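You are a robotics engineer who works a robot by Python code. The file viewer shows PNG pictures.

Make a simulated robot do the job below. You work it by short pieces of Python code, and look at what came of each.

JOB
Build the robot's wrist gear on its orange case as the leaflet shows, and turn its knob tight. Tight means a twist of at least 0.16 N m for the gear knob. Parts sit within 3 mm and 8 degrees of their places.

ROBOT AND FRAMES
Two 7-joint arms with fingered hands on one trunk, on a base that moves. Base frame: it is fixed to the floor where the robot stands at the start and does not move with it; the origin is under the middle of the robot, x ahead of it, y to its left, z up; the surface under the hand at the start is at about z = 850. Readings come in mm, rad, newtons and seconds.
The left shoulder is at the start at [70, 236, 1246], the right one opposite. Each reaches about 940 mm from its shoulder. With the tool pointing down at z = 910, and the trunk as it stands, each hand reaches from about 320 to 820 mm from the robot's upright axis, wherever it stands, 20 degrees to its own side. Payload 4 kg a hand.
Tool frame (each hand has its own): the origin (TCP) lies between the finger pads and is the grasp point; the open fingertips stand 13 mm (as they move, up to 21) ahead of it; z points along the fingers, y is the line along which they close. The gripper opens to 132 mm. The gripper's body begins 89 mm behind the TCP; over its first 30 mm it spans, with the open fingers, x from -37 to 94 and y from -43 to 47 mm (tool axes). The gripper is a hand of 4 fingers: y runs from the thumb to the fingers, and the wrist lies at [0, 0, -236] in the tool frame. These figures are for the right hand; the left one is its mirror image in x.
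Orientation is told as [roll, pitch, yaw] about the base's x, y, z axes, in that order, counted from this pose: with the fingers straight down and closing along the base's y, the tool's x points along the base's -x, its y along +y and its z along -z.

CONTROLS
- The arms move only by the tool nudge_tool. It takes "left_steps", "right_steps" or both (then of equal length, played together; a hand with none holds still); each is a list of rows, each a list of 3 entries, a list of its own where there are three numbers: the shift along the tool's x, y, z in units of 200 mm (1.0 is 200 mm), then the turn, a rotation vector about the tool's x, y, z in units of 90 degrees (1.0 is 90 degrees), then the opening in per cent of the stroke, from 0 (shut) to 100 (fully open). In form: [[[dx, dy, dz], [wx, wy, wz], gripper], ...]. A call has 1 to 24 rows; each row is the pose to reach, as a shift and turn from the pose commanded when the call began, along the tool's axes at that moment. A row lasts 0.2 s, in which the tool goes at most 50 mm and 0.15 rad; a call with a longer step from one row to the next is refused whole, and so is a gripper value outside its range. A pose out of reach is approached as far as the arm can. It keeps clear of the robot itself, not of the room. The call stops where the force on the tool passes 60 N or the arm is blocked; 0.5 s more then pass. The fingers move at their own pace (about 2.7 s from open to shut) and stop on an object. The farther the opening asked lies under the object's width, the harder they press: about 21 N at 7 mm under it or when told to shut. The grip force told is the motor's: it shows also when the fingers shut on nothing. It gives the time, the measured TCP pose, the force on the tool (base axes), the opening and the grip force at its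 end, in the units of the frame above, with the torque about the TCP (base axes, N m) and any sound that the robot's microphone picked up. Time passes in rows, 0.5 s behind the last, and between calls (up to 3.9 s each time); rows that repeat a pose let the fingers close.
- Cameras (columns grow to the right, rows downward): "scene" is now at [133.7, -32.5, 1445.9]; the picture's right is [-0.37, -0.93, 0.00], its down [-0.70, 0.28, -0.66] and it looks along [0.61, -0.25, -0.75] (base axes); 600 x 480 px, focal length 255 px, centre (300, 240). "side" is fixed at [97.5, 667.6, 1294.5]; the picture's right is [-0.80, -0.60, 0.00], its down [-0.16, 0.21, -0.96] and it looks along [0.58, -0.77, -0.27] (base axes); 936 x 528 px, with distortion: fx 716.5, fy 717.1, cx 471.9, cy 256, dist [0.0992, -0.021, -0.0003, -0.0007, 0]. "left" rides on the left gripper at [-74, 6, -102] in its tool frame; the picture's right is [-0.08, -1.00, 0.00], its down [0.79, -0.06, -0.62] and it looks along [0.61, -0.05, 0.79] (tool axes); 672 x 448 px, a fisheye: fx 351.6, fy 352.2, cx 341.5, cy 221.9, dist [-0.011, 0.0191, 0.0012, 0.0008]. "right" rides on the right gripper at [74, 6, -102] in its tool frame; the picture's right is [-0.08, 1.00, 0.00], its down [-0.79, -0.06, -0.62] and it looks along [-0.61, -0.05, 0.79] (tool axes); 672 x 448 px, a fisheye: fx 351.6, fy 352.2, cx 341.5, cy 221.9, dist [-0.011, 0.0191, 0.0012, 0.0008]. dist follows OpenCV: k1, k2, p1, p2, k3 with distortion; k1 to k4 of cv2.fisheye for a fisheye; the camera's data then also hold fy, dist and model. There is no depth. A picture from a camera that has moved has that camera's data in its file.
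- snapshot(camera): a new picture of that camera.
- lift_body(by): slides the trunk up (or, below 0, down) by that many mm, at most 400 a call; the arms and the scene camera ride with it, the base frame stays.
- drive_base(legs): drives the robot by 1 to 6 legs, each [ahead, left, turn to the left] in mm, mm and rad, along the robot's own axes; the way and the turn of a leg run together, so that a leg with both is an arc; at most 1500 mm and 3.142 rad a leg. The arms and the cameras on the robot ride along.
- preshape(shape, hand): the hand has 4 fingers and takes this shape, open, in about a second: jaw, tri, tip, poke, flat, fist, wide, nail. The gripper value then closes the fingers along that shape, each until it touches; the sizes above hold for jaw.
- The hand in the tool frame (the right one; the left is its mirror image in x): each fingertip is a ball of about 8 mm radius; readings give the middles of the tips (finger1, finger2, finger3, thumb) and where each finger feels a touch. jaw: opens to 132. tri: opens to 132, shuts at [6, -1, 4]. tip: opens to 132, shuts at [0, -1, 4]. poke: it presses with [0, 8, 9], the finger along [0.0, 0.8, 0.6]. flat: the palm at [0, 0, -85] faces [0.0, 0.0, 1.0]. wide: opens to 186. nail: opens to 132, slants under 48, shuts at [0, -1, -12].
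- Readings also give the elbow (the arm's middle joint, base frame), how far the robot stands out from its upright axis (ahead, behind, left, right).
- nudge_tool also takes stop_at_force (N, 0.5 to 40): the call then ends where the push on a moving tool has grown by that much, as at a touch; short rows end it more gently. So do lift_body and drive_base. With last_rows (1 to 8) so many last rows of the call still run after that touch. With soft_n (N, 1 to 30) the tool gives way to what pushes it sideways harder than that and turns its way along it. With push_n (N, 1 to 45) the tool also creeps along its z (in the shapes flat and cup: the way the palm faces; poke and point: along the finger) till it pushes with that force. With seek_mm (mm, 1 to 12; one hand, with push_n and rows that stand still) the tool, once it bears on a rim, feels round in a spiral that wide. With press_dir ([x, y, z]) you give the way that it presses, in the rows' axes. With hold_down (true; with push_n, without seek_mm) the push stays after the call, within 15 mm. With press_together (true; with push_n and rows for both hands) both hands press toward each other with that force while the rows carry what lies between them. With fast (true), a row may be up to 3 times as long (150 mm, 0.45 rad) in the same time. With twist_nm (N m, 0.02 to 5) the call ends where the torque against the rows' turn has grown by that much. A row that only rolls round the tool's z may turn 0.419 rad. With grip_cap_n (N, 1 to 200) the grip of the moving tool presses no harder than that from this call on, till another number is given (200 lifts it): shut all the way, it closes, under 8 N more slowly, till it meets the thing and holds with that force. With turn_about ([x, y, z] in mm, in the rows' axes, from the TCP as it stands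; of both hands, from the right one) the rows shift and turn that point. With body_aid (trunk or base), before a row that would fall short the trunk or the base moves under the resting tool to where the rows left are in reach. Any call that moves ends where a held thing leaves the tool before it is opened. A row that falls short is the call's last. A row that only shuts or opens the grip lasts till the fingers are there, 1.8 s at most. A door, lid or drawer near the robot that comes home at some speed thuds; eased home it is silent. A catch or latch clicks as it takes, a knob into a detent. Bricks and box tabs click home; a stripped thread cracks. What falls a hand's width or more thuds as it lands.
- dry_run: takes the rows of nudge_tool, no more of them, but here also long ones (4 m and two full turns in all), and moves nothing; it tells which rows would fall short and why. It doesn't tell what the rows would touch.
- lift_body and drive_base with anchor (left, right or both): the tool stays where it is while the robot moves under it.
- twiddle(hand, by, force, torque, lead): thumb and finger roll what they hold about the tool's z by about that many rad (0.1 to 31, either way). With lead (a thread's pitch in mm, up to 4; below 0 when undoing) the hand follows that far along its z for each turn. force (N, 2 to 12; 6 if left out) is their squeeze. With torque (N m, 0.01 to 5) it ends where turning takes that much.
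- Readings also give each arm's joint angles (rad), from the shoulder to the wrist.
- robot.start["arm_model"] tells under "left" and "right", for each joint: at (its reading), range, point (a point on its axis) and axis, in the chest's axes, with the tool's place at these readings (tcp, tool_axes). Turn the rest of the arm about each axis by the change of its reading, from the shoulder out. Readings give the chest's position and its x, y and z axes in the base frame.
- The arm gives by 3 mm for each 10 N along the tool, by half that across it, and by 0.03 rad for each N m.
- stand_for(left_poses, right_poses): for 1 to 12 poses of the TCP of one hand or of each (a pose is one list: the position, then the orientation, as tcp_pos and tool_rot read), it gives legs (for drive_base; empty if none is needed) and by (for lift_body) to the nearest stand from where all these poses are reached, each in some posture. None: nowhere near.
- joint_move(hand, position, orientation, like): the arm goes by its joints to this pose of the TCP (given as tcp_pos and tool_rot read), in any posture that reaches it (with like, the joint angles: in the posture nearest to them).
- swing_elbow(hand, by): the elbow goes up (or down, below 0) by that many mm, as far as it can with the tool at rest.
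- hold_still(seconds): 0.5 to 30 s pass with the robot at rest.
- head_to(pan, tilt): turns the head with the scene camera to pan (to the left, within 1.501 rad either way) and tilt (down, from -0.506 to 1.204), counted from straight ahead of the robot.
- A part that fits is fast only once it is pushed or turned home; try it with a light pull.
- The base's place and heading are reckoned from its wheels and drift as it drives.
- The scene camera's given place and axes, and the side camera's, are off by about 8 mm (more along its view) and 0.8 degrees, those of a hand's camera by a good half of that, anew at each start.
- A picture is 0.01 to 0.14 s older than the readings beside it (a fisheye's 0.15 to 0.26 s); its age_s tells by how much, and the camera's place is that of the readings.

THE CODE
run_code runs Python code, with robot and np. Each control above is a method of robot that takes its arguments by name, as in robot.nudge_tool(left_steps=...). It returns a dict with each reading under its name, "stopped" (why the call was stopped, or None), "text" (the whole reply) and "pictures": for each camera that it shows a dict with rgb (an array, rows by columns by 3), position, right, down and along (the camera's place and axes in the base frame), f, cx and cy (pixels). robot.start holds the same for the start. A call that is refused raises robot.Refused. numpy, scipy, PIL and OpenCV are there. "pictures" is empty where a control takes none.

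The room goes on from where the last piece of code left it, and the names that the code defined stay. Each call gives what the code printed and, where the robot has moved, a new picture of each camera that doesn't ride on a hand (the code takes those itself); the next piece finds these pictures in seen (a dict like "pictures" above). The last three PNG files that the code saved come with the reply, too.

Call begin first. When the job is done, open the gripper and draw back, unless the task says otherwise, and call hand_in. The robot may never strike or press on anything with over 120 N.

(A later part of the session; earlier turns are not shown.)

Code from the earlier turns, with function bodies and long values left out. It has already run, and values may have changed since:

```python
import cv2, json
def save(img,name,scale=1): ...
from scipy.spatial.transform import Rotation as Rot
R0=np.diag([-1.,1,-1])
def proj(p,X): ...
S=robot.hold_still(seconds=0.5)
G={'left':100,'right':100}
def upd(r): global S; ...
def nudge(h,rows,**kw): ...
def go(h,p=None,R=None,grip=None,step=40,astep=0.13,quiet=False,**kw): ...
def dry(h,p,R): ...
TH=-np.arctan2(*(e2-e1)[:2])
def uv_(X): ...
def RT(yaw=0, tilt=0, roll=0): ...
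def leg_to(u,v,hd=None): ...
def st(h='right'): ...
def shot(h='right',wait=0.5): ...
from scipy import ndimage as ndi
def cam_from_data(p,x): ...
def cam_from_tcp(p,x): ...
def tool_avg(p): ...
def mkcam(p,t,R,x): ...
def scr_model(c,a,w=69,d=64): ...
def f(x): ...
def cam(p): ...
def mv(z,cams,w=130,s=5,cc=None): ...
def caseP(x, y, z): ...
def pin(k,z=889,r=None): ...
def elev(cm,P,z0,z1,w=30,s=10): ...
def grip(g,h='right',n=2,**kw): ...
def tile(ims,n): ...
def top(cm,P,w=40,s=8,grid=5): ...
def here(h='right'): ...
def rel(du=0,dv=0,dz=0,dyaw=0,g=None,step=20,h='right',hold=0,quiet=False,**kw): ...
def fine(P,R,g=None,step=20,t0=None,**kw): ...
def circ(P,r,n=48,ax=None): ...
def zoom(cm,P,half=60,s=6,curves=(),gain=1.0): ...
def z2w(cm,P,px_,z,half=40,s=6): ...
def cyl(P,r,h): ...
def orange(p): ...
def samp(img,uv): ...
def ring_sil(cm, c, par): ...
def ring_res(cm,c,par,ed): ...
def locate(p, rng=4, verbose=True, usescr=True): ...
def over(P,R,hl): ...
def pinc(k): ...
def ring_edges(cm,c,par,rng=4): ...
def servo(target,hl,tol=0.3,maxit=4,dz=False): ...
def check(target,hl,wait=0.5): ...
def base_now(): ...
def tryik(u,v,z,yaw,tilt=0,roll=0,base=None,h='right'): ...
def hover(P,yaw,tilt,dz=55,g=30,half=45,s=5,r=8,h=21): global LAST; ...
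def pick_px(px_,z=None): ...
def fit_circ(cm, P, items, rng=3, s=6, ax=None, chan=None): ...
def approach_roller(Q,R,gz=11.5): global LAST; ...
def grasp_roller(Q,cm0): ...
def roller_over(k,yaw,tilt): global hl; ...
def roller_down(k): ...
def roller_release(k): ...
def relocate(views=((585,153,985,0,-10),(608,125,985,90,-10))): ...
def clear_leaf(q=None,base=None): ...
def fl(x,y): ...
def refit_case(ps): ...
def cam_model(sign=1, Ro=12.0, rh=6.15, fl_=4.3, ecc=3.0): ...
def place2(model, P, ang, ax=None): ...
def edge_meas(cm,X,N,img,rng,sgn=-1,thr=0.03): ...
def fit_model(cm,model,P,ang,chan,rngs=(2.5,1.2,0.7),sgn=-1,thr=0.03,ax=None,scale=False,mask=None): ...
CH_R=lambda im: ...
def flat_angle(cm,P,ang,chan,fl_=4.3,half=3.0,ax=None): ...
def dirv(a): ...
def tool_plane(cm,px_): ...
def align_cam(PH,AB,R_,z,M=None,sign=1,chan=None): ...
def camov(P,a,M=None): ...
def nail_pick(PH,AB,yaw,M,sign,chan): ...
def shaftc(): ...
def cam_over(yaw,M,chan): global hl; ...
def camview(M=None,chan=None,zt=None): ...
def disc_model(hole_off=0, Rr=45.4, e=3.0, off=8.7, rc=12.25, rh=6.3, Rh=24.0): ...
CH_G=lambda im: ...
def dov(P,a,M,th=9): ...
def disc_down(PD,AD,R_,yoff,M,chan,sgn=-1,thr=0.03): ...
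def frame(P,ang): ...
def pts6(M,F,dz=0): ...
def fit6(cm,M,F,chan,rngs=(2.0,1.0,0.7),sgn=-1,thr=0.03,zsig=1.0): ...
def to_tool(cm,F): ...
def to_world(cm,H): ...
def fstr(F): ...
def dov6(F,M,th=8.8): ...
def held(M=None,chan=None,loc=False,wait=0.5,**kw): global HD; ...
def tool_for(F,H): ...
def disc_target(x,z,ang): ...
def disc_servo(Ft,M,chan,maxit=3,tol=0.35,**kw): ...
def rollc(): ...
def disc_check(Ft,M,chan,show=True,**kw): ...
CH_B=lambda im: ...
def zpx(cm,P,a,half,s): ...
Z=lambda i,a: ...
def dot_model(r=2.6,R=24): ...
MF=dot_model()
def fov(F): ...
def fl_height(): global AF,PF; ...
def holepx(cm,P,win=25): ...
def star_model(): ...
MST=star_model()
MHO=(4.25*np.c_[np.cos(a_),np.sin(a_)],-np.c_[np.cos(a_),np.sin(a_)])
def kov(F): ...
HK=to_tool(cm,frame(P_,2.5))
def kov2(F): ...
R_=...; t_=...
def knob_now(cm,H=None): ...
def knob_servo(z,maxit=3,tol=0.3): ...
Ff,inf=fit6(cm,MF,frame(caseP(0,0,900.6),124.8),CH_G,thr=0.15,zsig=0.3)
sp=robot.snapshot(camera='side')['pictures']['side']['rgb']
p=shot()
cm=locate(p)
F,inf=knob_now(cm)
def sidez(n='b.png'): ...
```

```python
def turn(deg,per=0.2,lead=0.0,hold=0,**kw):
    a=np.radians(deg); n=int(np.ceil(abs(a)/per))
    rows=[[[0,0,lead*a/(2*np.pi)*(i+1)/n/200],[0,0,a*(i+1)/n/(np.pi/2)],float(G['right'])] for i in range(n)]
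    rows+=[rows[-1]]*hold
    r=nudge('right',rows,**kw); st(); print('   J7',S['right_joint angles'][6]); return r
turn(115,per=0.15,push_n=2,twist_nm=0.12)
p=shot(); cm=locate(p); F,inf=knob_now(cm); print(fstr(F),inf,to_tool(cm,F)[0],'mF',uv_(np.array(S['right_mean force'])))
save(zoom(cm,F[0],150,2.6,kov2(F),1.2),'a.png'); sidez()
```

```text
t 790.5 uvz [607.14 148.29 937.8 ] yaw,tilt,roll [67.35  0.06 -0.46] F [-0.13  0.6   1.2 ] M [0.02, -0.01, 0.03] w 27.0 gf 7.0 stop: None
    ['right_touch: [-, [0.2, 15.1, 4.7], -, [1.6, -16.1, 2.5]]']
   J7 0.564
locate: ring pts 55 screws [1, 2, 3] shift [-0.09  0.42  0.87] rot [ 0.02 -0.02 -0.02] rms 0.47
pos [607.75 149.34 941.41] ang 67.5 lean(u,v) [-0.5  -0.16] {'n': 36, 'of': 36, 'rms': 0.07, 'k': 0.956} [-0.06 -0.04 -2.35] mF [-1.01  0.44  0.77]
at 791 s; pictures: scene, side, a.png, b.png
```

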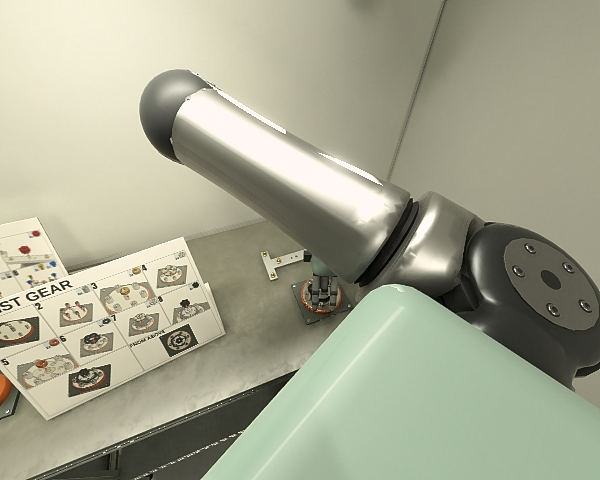

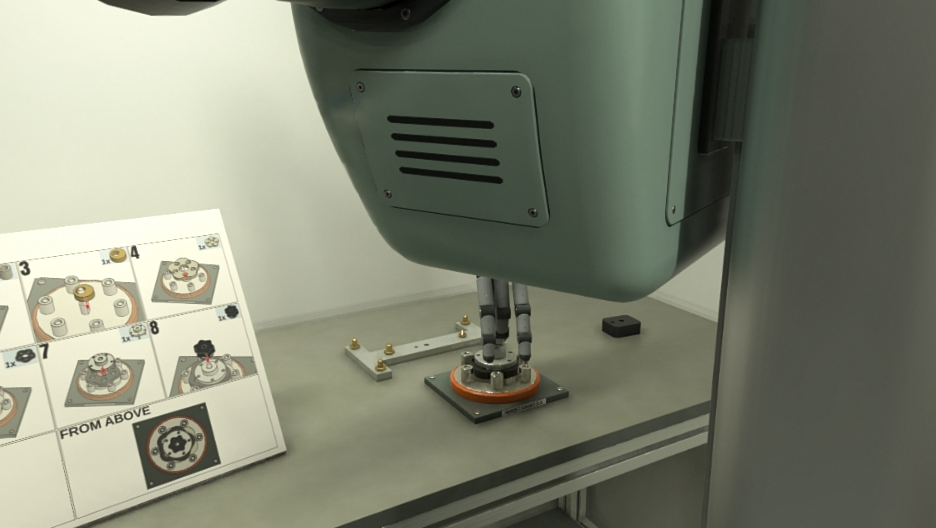

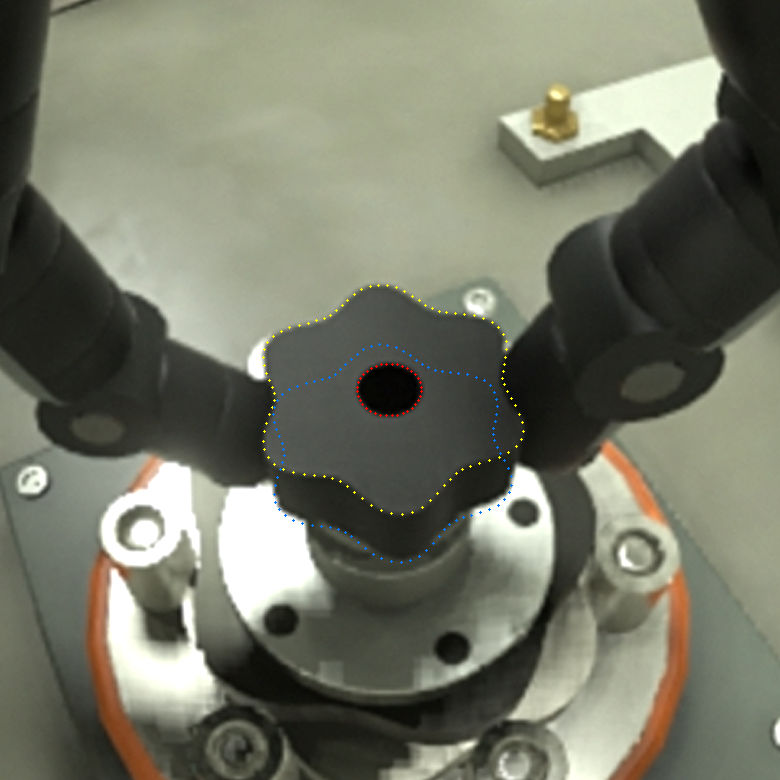

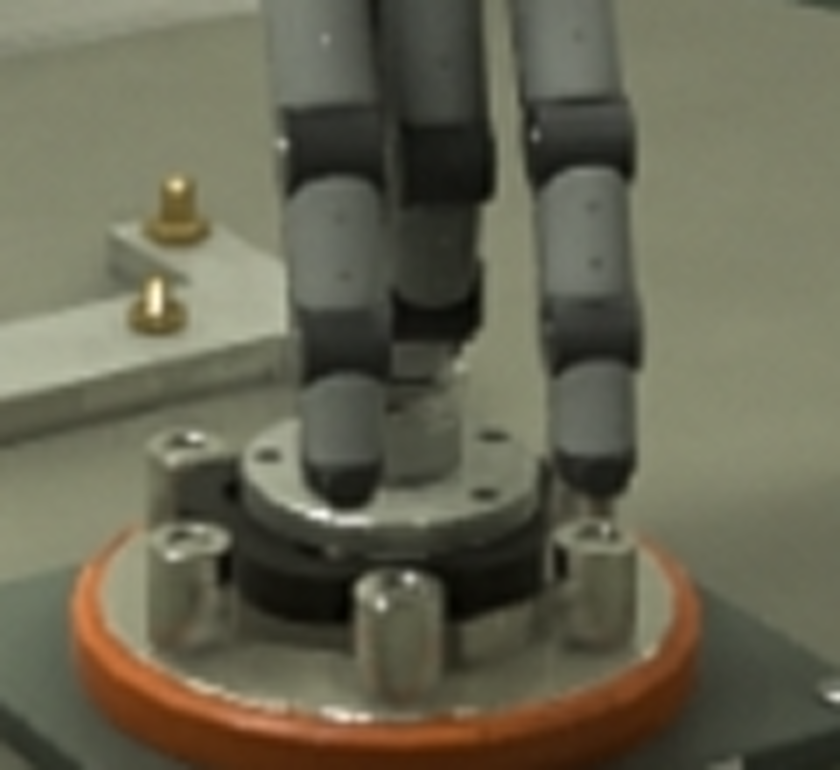

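```python
turn(120,per=0.15,push_n=2,twist_nm=0.12)
p=shot(); cm=locate(p); F,inf=knob_now(cm); print(fstr(F),inf,to_tool(cm,F)[0],'mF',uv_(np.array(S['right_mean force'])))
save(zoom(cm,F[0],150,2.6,kov2(F),1.2),'a.png'); sidez()
```

```text
t 794.2 uvz [608.19 148.92 939.  ] yaw,tilt,roll [-52.86  -0.     0.06] F [-0.94  1.57  1.4 ] M [0.06, 0.0, 0.01] w 27.0 gf 6.7 stop: None
    ['right_touch: [-, [0.1, 14.8, 5.0], -, [0.1, -15.2, 3.4]]']
   J7 2.616
locate: ring pts 57 screws [0, 2, 3] shift [-0.17  0.46 -0.12] rot [ 0.   -0.02  0.01] rms 0.33
pos [608.24 149.7  940.96] ang -52.9 lean(u,v) [-0.28  0.22] {'n': 36, 'of': 36, 'rms': 0.03, 'k': 0.998} [-0.19  0.53 -2.35] mF [0.44 2.5  1.18]
at 795 s; pictures: scene, side, a.png, b.png
```

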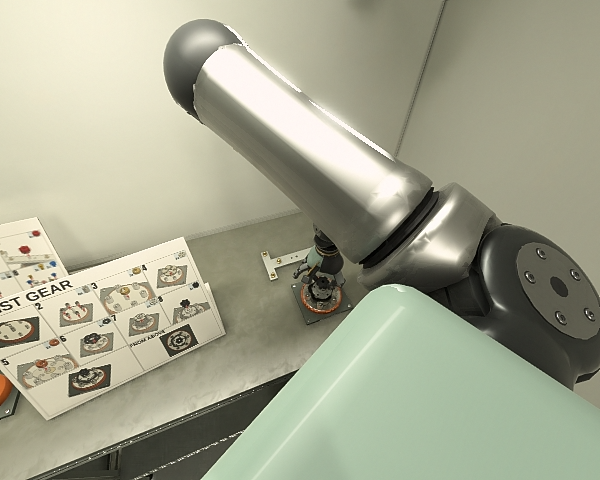

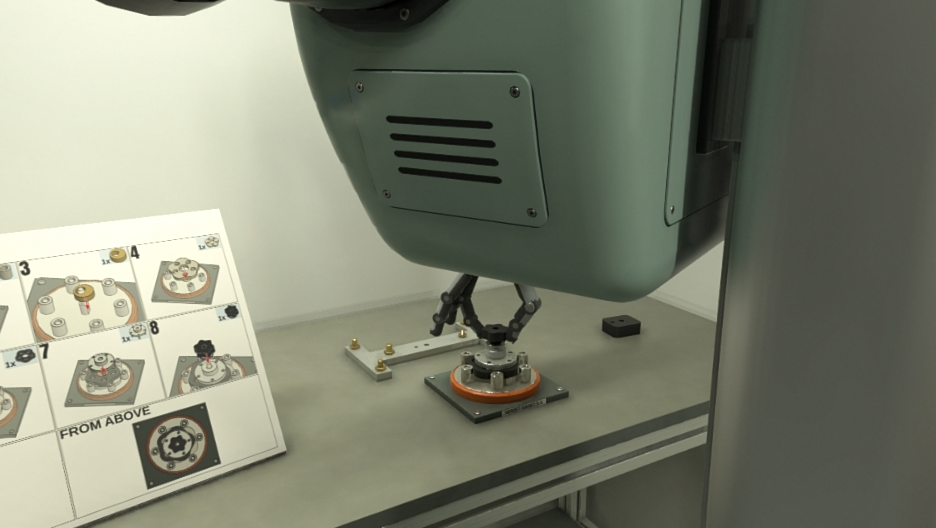

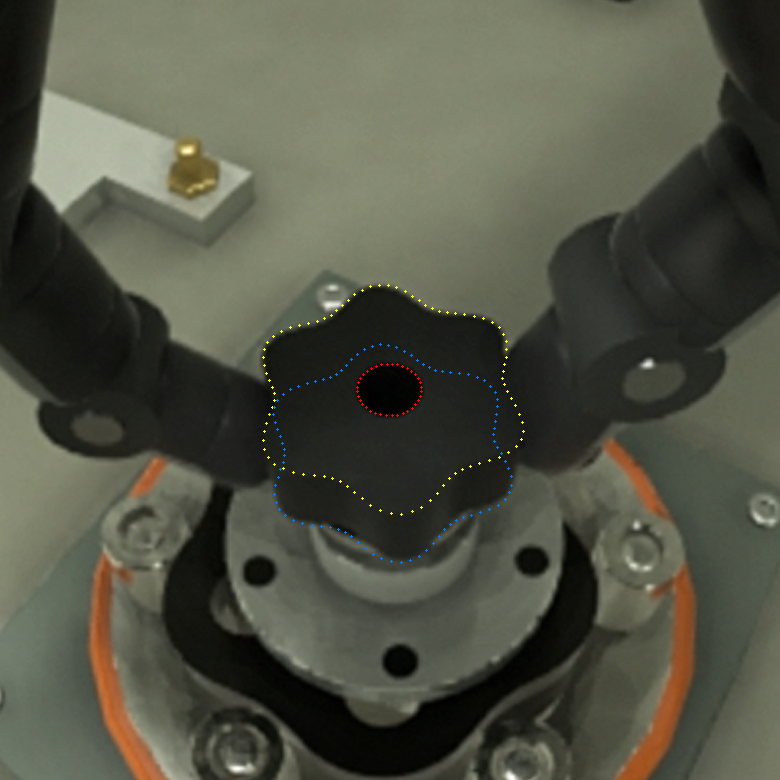

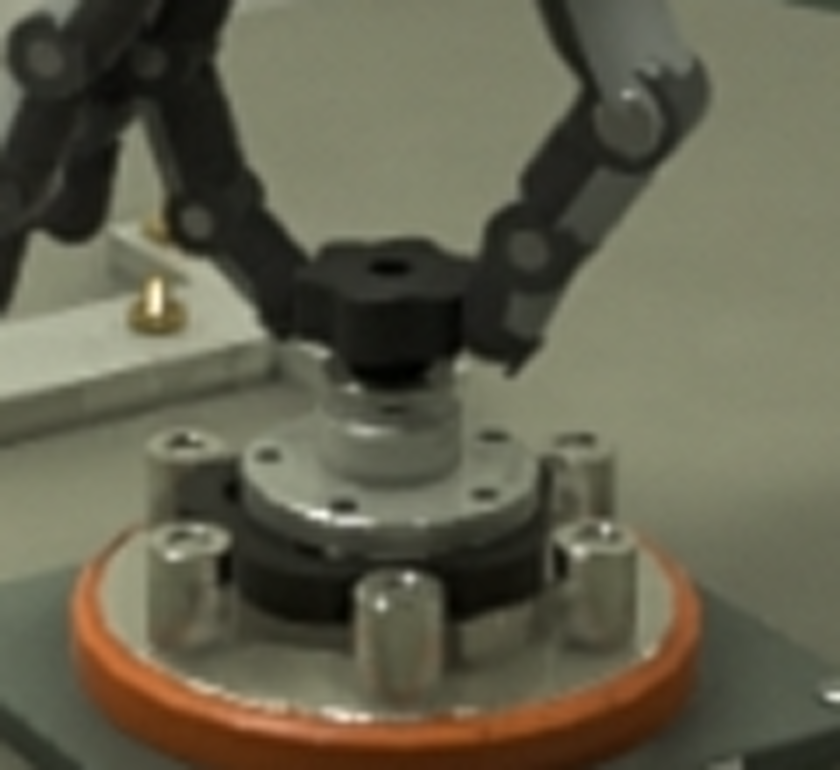

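```python
KZ=941.0
def knob_meas(cm,z0,ang0,show=True):
    P=caseP(0,0,z0)
    for it in range(2):
        P_,_,inf=fit_model(cm,MHO,P,0,CH_G,rngs=(2.0,1.0,0.7),scale=True,thr=0.02)
        o=cm['position']; d=P_-o; C=caseP(0,0,0); k=((C-o)[:2]@d[:2])/(d[:2]@d[:2]); X=o+k*d; P=caseP(0,0,X[2])
    side=np.linalg.norm((X-P)[:2])
    # angle from the far half of the outline
    img=CH_G(cm['rgb'].astype(np.float32)); best=None
    dv=(X-o); dv[2]=0; dv/=np.linalg.norm(dv); sc_=[]
    aa=ang0+np.arange(-30,30,0.5)
    for a in aa:
        Xs,N=place2(MST,X,a); m=((Xs-X)@dv>3)
        u1=proj(cm,Xs[m]+0.6*N[m]); u0=proj(cm,Xs[m]-0.6*N[m])
        sc_.append(np.minimum(np.abs(ndi.map_coordinates(img,[u1[:,1],u1[:,0]],order=1)-ndi.map_coordinates(img,[u0[:,1],u0[:,0]],order=1)),0.5).mean())
    a=aa[int(np.argmax(sc_))]
    print('knob top z %.2f side %.2f ang %.1f score %.2f'%(X[2],side,a,max(sc_)),inf)
    if show: save(zoom(cm,X,150,2.6,kov2(frame(X,a)),1.2),'a.png')
    return X[2],a
grip(40,n=2); st()
p=shot(); cm=locate(p); KZ,KA=knob_meas(cm,KZ,-53)
turn(-150,per=0.35); turn(-150,per=0.35)
p=shot(); cm=locate(p); KZ,KA=knob_meas(cm,KZ,247); print(cm['R'].T@(caseP(0,0,KZ)-cm['t'])); sidez()
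```

```text
t 796.5 uvz [607.17 149.05 936.3 ] yaw,tilt,roll [-52.8    0.11  -0.06] F [0.71 0.38 0.  ] M [0.01, -0.01, 0.0] w 51.9 gf 0.1 stop: None
locate: ring pts 57 screws [0, 2, 3] shift [ 0.23 -0.05  1.24] rot [-0.   -0.02 -0.01] rms 0.33
knob top z 940.69 side 0.03 ang -53.0 score 0.50 {'n': 36, 'of': 36, 'rms': 0.09, 'k': 0.992}
t 799.1 uvz [605.52 149.7  936.8 ] yaw,tilt,roll [97.25  0.17 -0.06] F [-0.84 -0.87  0.5 ] M [-0.02, 0.0, 0.03] w 51.9 gf 0.1 stop: None
   J7 0.068
t 801.2 uvz [605.76 149.36 936.7 ] yaw,tilt,roll [-112.85   -0.06    0.29] F [ 0.15  0.17 -0.5 ] M [-0.03, 0.04, -0.03] w 51.9 gf 0.0 stop: None
   J7 -2.524
locate: ring pts 59 screws [0, 1, 3] shift [0.89 0.46 0.79] rot [-0.01 -0.02  0.06] rms 0.39
knob top z 940.77 side 0.24 ang 249.0 score 0.47 {'n': 36, 'of': 36, 'rms': 0.06, 'k': 0.985}
[ 0.09  0.27 -3.63]
at 802 s; pictures: scene, side, a.png, b.png
```

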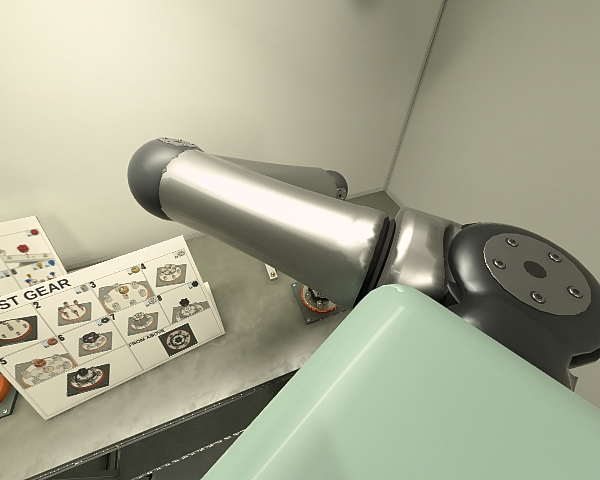

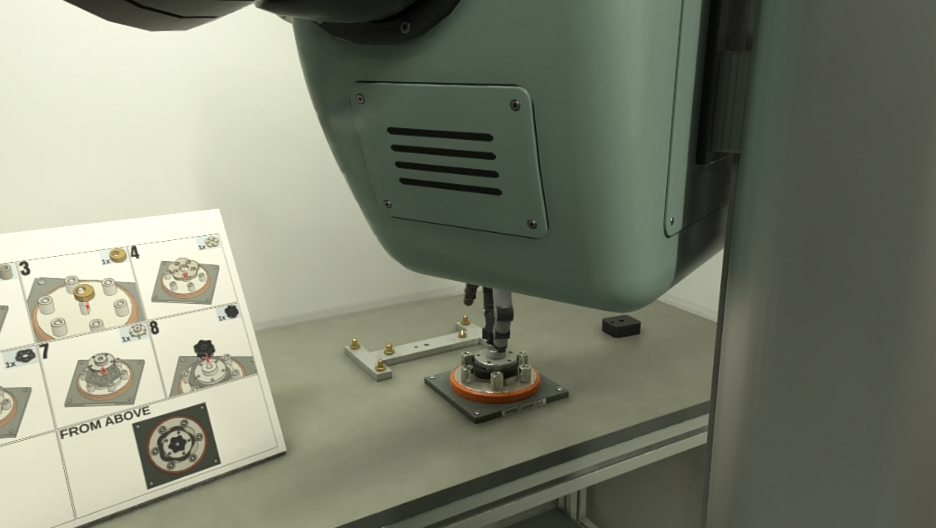

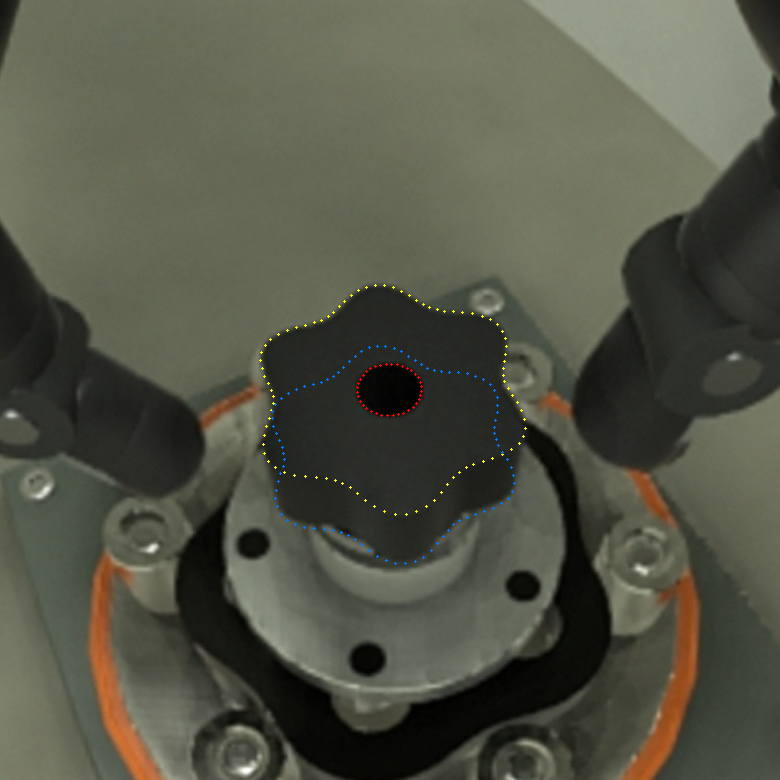

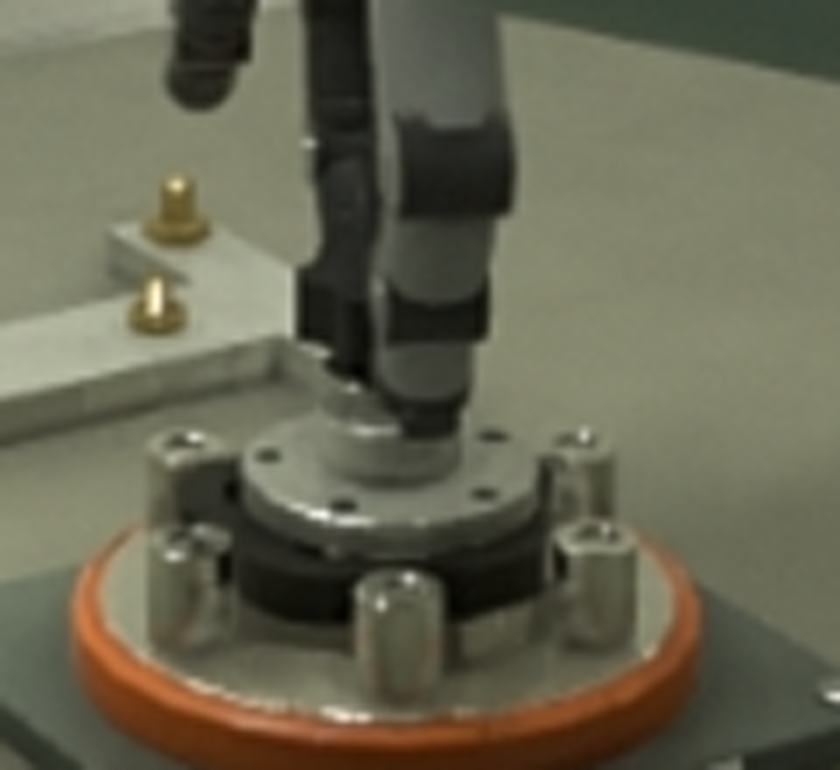

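```python
print(S['chest position'],S['right_elbow'])
def align(cm,KZ,KA):
    d=cm['R'].T@(caseP(0,0,KZ)-cm['t'])-np.array([0,-0.2,-2.6])
    yaw=np.degrees(Rot.from_matrix(Rot.from_euler('z',-TH).as_matrix()@cm['R']@R0.T).as_euler('xyz'))[2]
    Rt=RT(yaw+((KA-yaw+30)%60-30),0,0); w=Rot.from_matrix(cm['R'].T@Rt).as_rotvec()
    print('  align',d,np.degrees(w))
    if np.linalg.norm(d)>0.7 or np.linalg.norm(w)>0.03:
        n=max(1,int(np.ceil(np.linalg.norm(w)/0.13)))
        nudge('right',[[(d*(i+1)/n/200).tolist(),(w*(i+1)/n/(np.pi/2)).tolist(),float(G['right'])] for i in range(n)])
def stroke(total=300,tw=0.1,cap=7):
    grip(12,n=3,grip_cap_n=cap); st()
    for k in range(2):
        r=turn(total/2,per=0.2,push_n=1.5,twist_nm=tw)
        if r['stopped']: return r
    return r
align(cm,KZ,KA)
r=stroke()
if not r['stopped']:
    grip(40,n=2)
    p=shot(); cm=locate(p); KZ,KA=knob_meas(cm,KZ-1,-53); print(cm['R'].T@(caseP(0,0,KZ)-cm['t'])); sidez()
```

```text
[259.2, 277.6, 1364.9] [671.3, 167.3, 1373.0]
  align [ 0.09  0.47 -1.03] [ 0.24  0.02 -1.69]
t 803.8 uvz [608.48 150.64 938.4 ] yaw,tilt,roll [-111.19   -0.34    0.23] F [-0.43  0.26  0.7 ] M [-0.04, -0.06, -0.01] w 27.6 gf 7.5 stop: None
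    ['right_touch: [-, [-0.5, 15.3, 4.4], -, [0.1, -15.3, 3.2]]']
t 807.1 uvz [607.5  149.29 938.3 ] yaw,tilt,roll [98.74  0.29 -0.06] F [-0.51 -1.17  0.3 ] M [-0.01, 0.0, 0.07] w 27.5 gf 6.2 stop: None
    ['right_touch: [-, [-0.4, 14.7, 5.1], -, [0.1, -15.2, 3.3]]']
   J7 0.037
t 810.4 uvz [607.58 149.64 937.8 ] yaw,tilt,roll [-51.26  -0.     0.23] F [-0.49  2.06  0.  ] M [0.01, 0.01, 0.09] w 27.2 gf 7.1 stop: None
    ['right_touch: [-, [-0.1, 15.4, 4.4], -, [-0.3, -14.9, 3.6]]']
   J7 2.608
locate: ring pts 59 screws [0, 2, 3] shift [0.04 0.84 0.14] rot [ 0.03 -0.   -0.  ] rms 0.38
knob top z 939.56 side 0.02 ang -51.5 score 0.50 {'n': 36, 'of': 36, 'rms': 0.03, 'k': 0.992}
[ 0.3   0.68 -3.02]
at 813 s; pictures: scene, side, a.png, b.png
```

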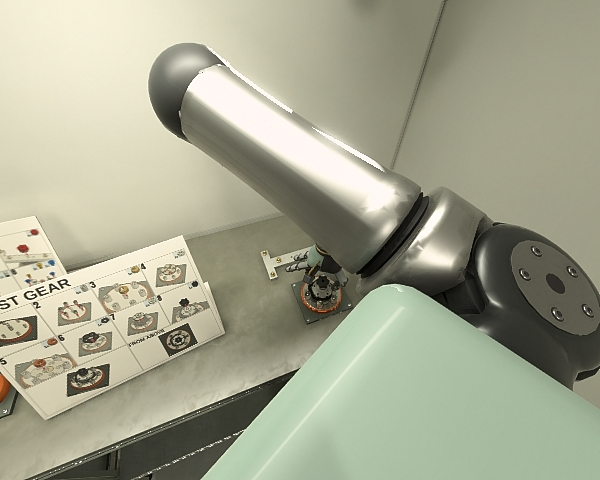

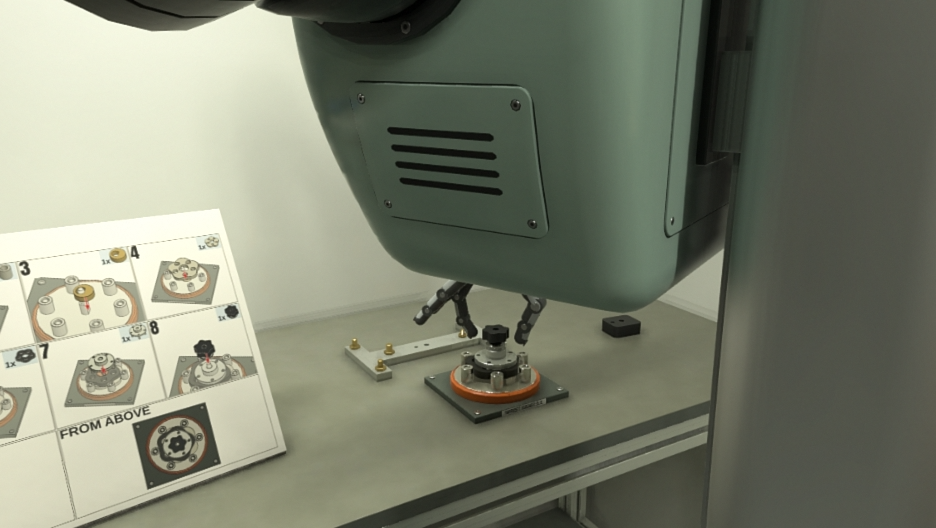

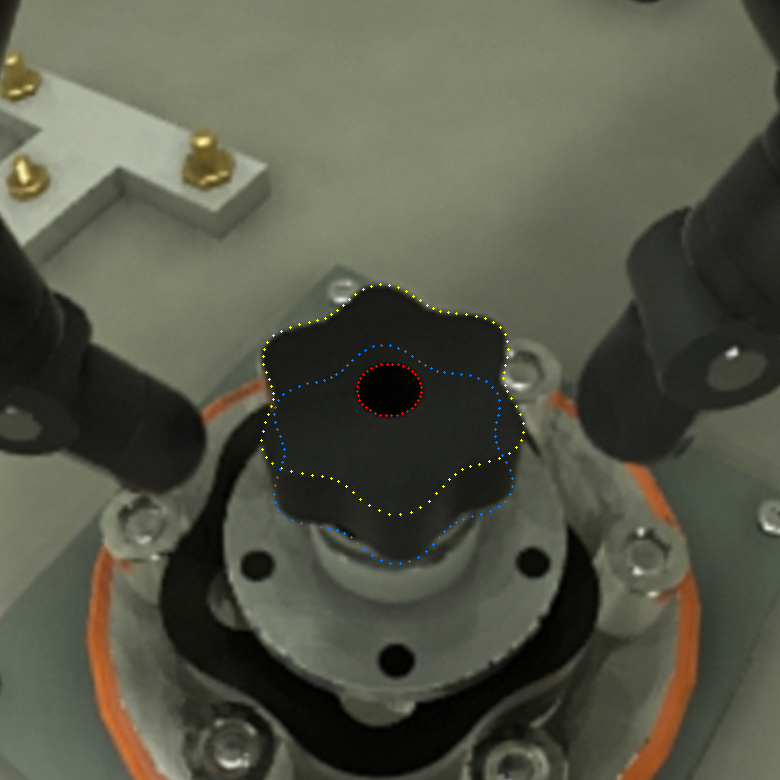

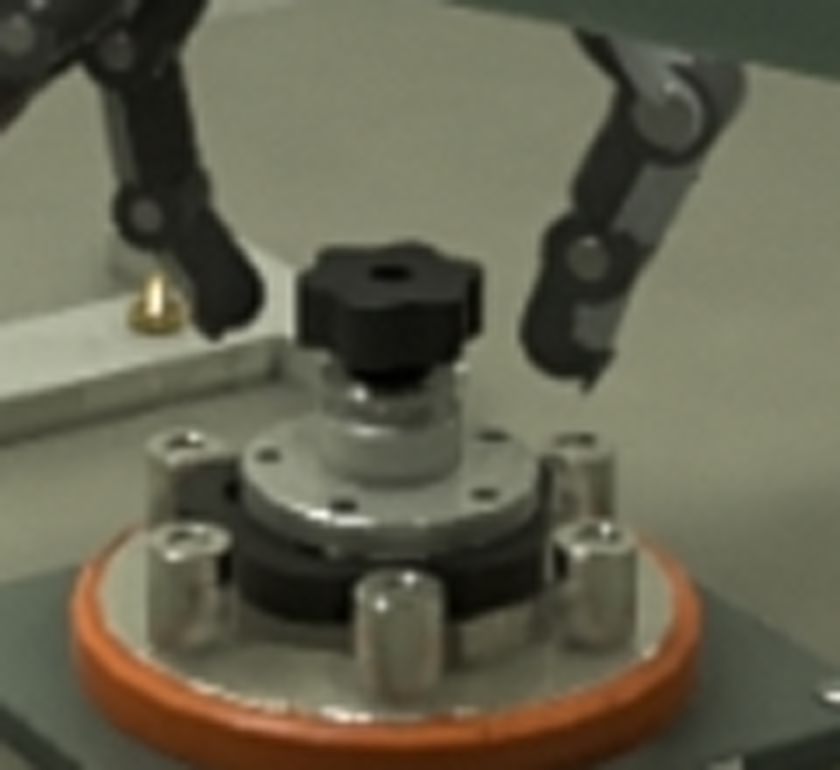

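```python
def cycle():
    global KZ,KA,cm
    turn(-150,per=0.35); turn(-150,per=0.35)
    p=shot(); cm=locate(p,verbose=False); KZ,KA=knob_meas(cm,KZ,KA+300,show=False)
    align(cm,KZ,KA)
    r=stroke()
    if r['stopped']: return r
    grip(40,n=2)
    p=shot(); cm=locate(p,verbose=False); KZ,KA=knob_meas(cm,KZ-1.1,KA-300); return r
for i in range(2):
    r=cycle()
    if r['stopped']: break
sidez(); print(S['chest position'])
```

```text
t 814.8 uvz [607.28 149.85 936.1 ] yaw,tilt,roll [99.26  0.11 -0.17] F [ 0.   0.  -0.4] M [0.01, 0.0, -0.02] w 52.4 gf 0.0 stop: None
   J7 0.045
t 816.8 uvz [607.69 149.9  936.1 ] yaw,tilt,roll [-110.96    0.     -0.06] F [-0.35  0.08 -0.2 ] M [0.01, 0.0, -0.01] w 52.4 gf 0.0 stop: None
   J7 -2.539
knob top z 939.93 side 0.12 ang 250.0 score 0.47 {'n': 36, 'of': 36, 'rms': 0.01, 'k': 0.99}
  align [-0.61  0.57 -1.22] [-0.09 -0.08 -1.23]
t 819.5 uvz [607.03 148.57 937.3 ] yaw,tilt,roll [-109.93    0.17   -0.11] F [ 1.07 -0.55 -0.5 ] M [0.04, 0.01, 0.02] w 26.8 gf 7.2 stop: None
    ['right_touch: [-, [0.6, 14.9, 4.2], -, [0.0, -16.2, 3.0]]']
t 822.7 uvz [607.52 149.51 935.6 ] yaw,tilt,roll [100.06   0.11  -0.11] F [-0.55  0.86  0.5 ] M [0.01, 0.0, 0.04] w 26.8 gf 7.3 stop: None
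    ['right_touch: [-, [-0.2, 14.8, 4.6], -, [0.1, -15.3, 3.7]]']
   J7 0.021
t 825.9 uvz [607.85 148.14 935.1 ] yaw,tilt,roll [-49.94   0.11  -0.11] F [ 0.22 -0.02  2.3 ] M [-0.01, 0.02, 0.04] w 26.9 gf 6.9 stop: None
    ['right_touch: [-, [-1.2, 15.1, 4.8], -, [-0.3, -15.0, 3.3]]']
   J7 2.594
knob top z 938.43 side 0.04 ang -50.5 score 0.50 {'n': 36, 'of': 36, 'rms': 0.09, 'k': 0.998}
t 830.4 uvz [608.55 149.92 935.2 ] yaw,tilt,roll [100.29   0.23  -0.23] F [-0.55  0.32  0.4 ] M [-0.01, 0.02, -0.02] w 52.0 gf 0.0 stop: None
   J7 0.035
t 832.5 uvz [607.01 150.82 933.8 ] yaw,tilt,roll [-109.7    -0.      0.23] F [-0.17  0.15  0.  ] M [0.02, 0.0, 0.0] w 52.0 gf 0.1 stop: None
   J7 -2.553
knob top z 938.89 side 0.14 ang 250.0 score 0.48 {'n': 36, 'of': 36, 'rms': 0.02, 'k': 0.984}
  align [ 0.69  0.6  -2.42] [0.22 0.01 0.02]
t 835.2 uvz [608.17 149.23 936.7 ] yaw,tilt,roll [-109.93    0.06   -0.29] F [-1.29 -0.83  0.2 ] M [0.0, 0.01, 0.02] w 28.2 gf 7.2 stop: None
    ['right_touch: [-, [-0.5, 15.8, 5.0], -, [0.8, -16.2, 2.7]]']
t 838.5 uvz [606.53 148.48 934.6 ] yaw,tilt,roll [99.89 -0.    0.29] F [-0.42 -1.67  1.1 ] M [-0.03, 0.05, 0.06] w 27.9 gf 6.6 stop: None
    ['right_touch: [-, [0.3, 14.7, 4.6], -, [1.1, -14.7, 3.2]]']
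   J7 0.031
t 841.7 uvz [606.53 149.02 934.1 ] yaw,tilt,roll [-49.94  -0.29  -0.17] F [-1.75 -0.47  1.7 ] M [0.01, -0.01, 0.04] w 27.8 gf 7.1 stop: None
    ['right_touch: [-, [-0.6, 14.6, 4.5], -, [0.7, -16.2, 3.5]]']
   J7 2.587
knob top z 937.54 side 0.07 ang -48.0 score 0.50 {'n': 36, 'of': 36, 'rms': 0.05, 'k': 0.992}
[260.0, 277.0, 1376.8]
at 844 s; pictures: scene, side, a.png, b.png
```

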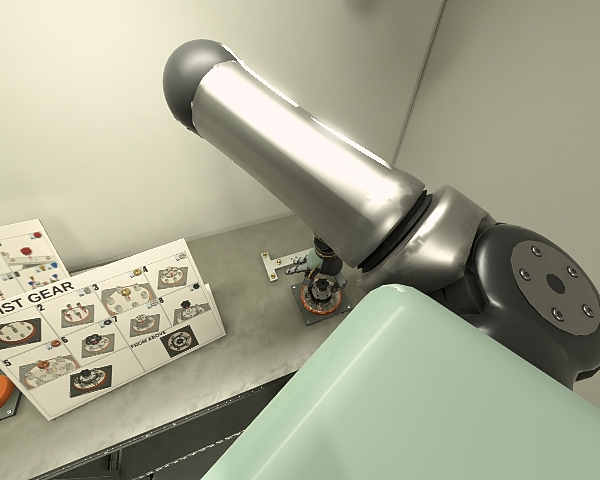

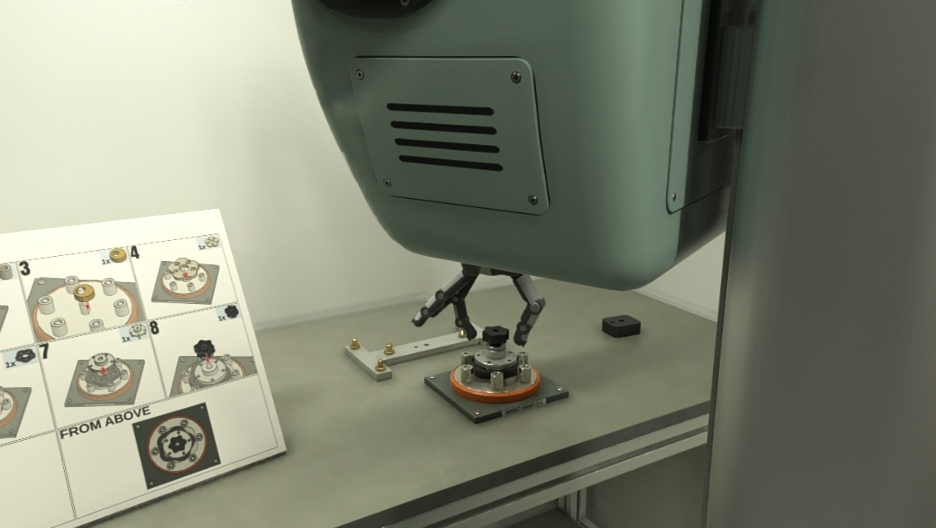

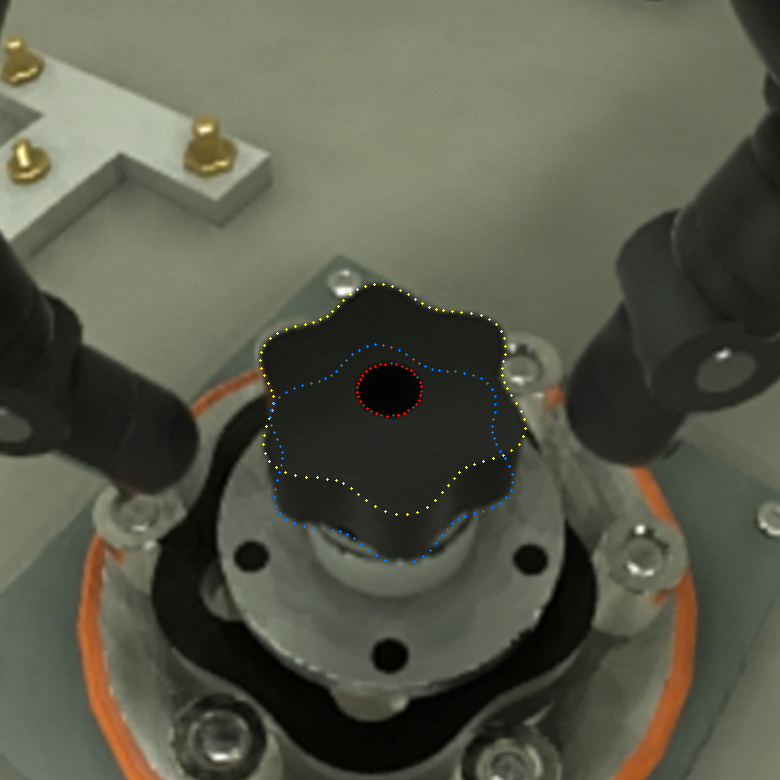

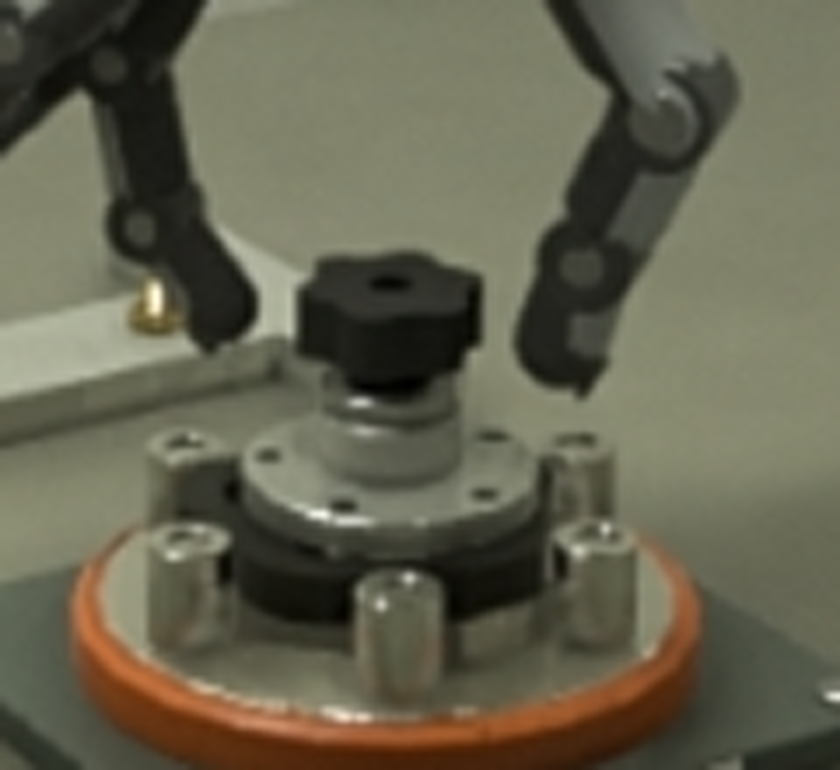

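```python
def stroke(total=300,tw=0.1,cap=7,per=0.11):
    grip(12,n=3,grip_cap_n=cap); st()
    for k in range(2):
        r=turn(total/2,per=per,push_n=1.5,twist_nm=tw)
        if r['stopped']: return r
    return r
for i in range(2):
    r=cycle()
    if r['stopped']: break
sidez(); print(S['chest position'])
```

```text
t 846.2 uvz [608.83 150.56 933.8 ] yaw,tilt,roll [100.12  -0.     0.  ] F [-0.5  -0.09 -0.4 ] M [0.01, -0.01, 0.03] w 52.4 gf 0.1 stop: None
   J7 0.049
t 848.3 uvz [608.27 150.34 933.7 ] yaw,tilt,roll [-109.93    0.11   -0.34] F [0.06 0.67 0.5 ] M [-0.01, -0.01, -0.03] w 52.4 gf 0.1 stop: None
   J7 -2.564
knob top z 937.63 side 0.34 ang 252.0 score 0.48 {'n': 36, 'of': 36, 'rms': 0.09, 'k': 0.979}
  align [-1.12 -0.08 -0.68] [-0.27  0.05 -1.88]
t 851.1 uvz [607.7  148.51 934.2 ] yaw,tilt,roll [-107.98   -0.17    0.06] F [-0.19 -0.07  0.5 ] M [0.04, 0.01, 0.06] w 26.8 gf 7.6 stop: None
    ['right_touch: [-, [0.3, 14.9, 5.9], -, [0.8, -15.8, 4.2]]']
t 856.3 uvz [606.91 149.17 934.2 ] yaw,tilt,roll [101.95   0.17  -0.11] F [-1.43  3.09  2.6 ] M [-0.04, 0.0, 0.06] w 26.8 gf 7.5 stop: None
    ['right_touch: [-, [0.0, 15.2, 5.1], -, [0.0, -16.6, 4.1]]']
   J7 -0.021
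t 861.8 uvz [607.35 149.13 931.9 ] yaw,tilt,roll [-46.85  -0.     0.29] F [0.04 0.98 0.9 ] M [0.02, -0.02, 0.15] w 27.0 gf 7.0 stop: stopped in row 24 (right hand): the torque grew by the amount asked; the commanded pose is now the measured one
    ['right_touch: [-, [-0.8, 15.6, 4.7], -, [0.6, -15.0, 2.9]]', 'stopped in row 24 (right hand): the torque grew by the amount asked; the commanded pose is now the measured one']
   J7 2.515
[259.1, 276.9, 1370.5]
at 862 s; pictures: scene, side, b.png
```

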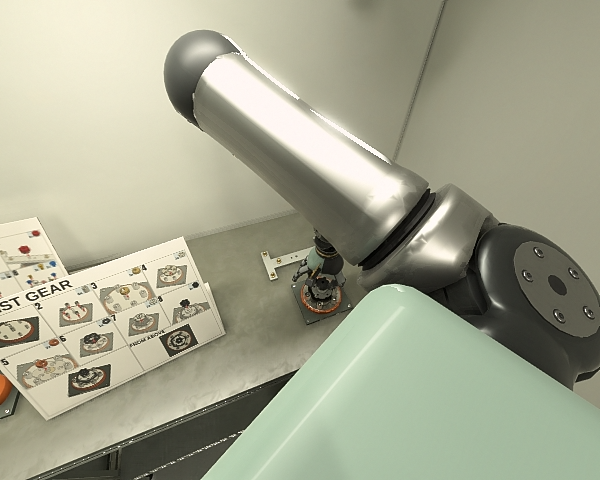

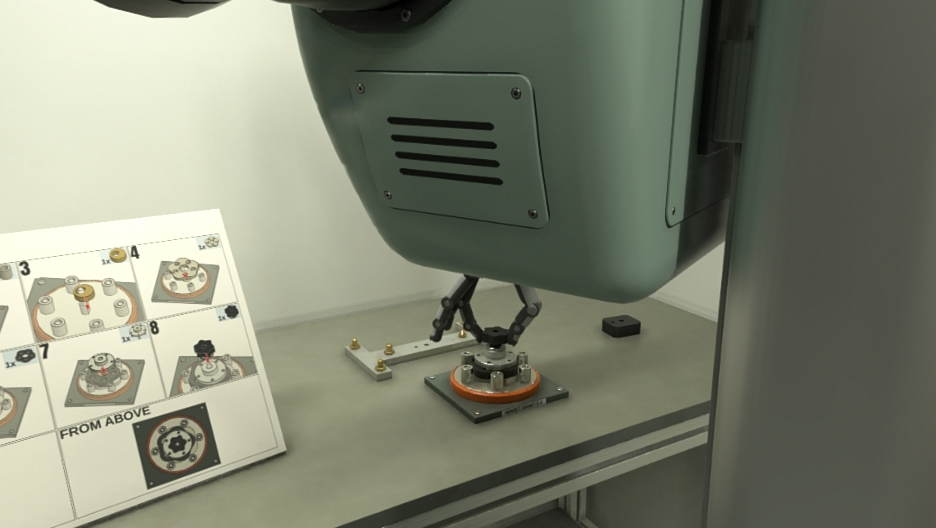

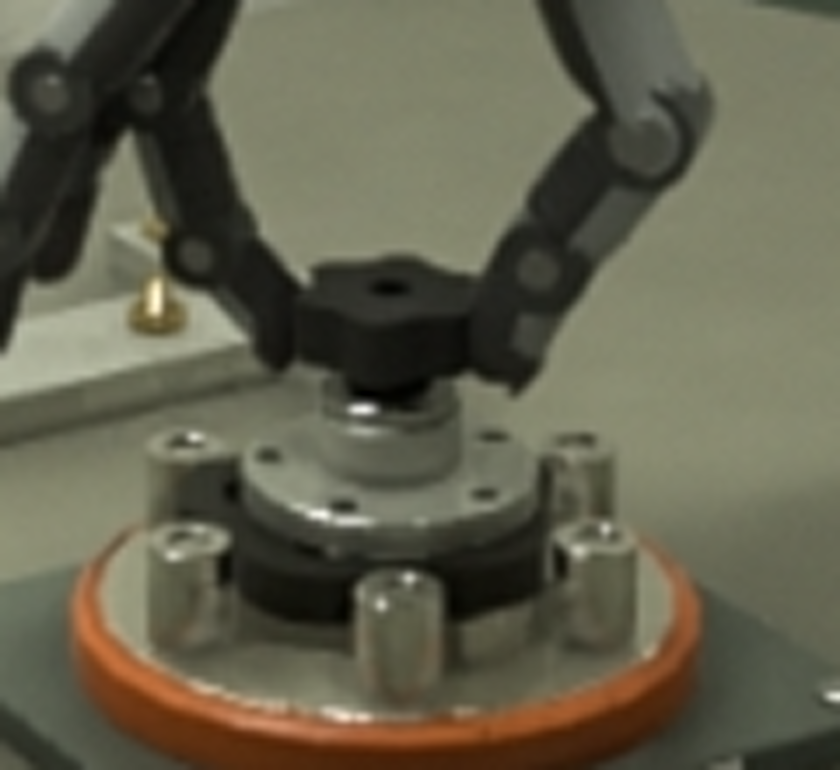

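```python
def mz(n=6):
    v=[]
    for i in range(n):
        upd(robot.hold_still(seconds=0.5)); v.append(S['right_moment'])
    v=np.array(v); print('  Mz',v[:,2],'mean',v.mean(0).round(3),'mF',uv_(np.array(S['right_mean force']))); return v[:,2].mean()
mz()
p=shot(); cm=locate(p,verbose=False); knob_meas(cm,936.5,-47,show=False)
grip(40,n=2); mz()
p=shot(); cm=locate(p,verbose=False); KZ,KA=knob_meas(cm,936.5,-47)
Ff,inf=fit6(cm,MF,frame(caseP(0,0,900.6),124.8),CH_G,thr=0.15,zsig=2); print('flange',fstr(Ff),inf)
sidez()
```

```text
Mz [0.13 0.14 0.12 0.16 0.16 0.13] mean [ 0.02 -0.02  0.14] mF [-1.11 -0.32  1.15]
knob top z 936.62 side 0.04 ang -41.5 score 0.48 {'n': 36, 'of': 36, 'rms': 0.06, 'k': 0.996}
  Mz [ 0.01 -0.01  0.01 -0.01  0.01 -0.01] mean [ 0.   -0.01  0.  ] mF [-0.03 -0.24 -0.02]
knob top z 936.71 side 0.00 ang -45.0 score 0.50 {'n': 36, 'of': 36, 'rms': 0.05, 'k': 0.986}
flange pos [607.8  149.28 900.57] ang 124.8 lean(u,v) [-0.28  0.08] {'n': 48, 'of': 80, 'rms': 0.02}
at 871 s; pictures: scene, side, a.png, b.png
```

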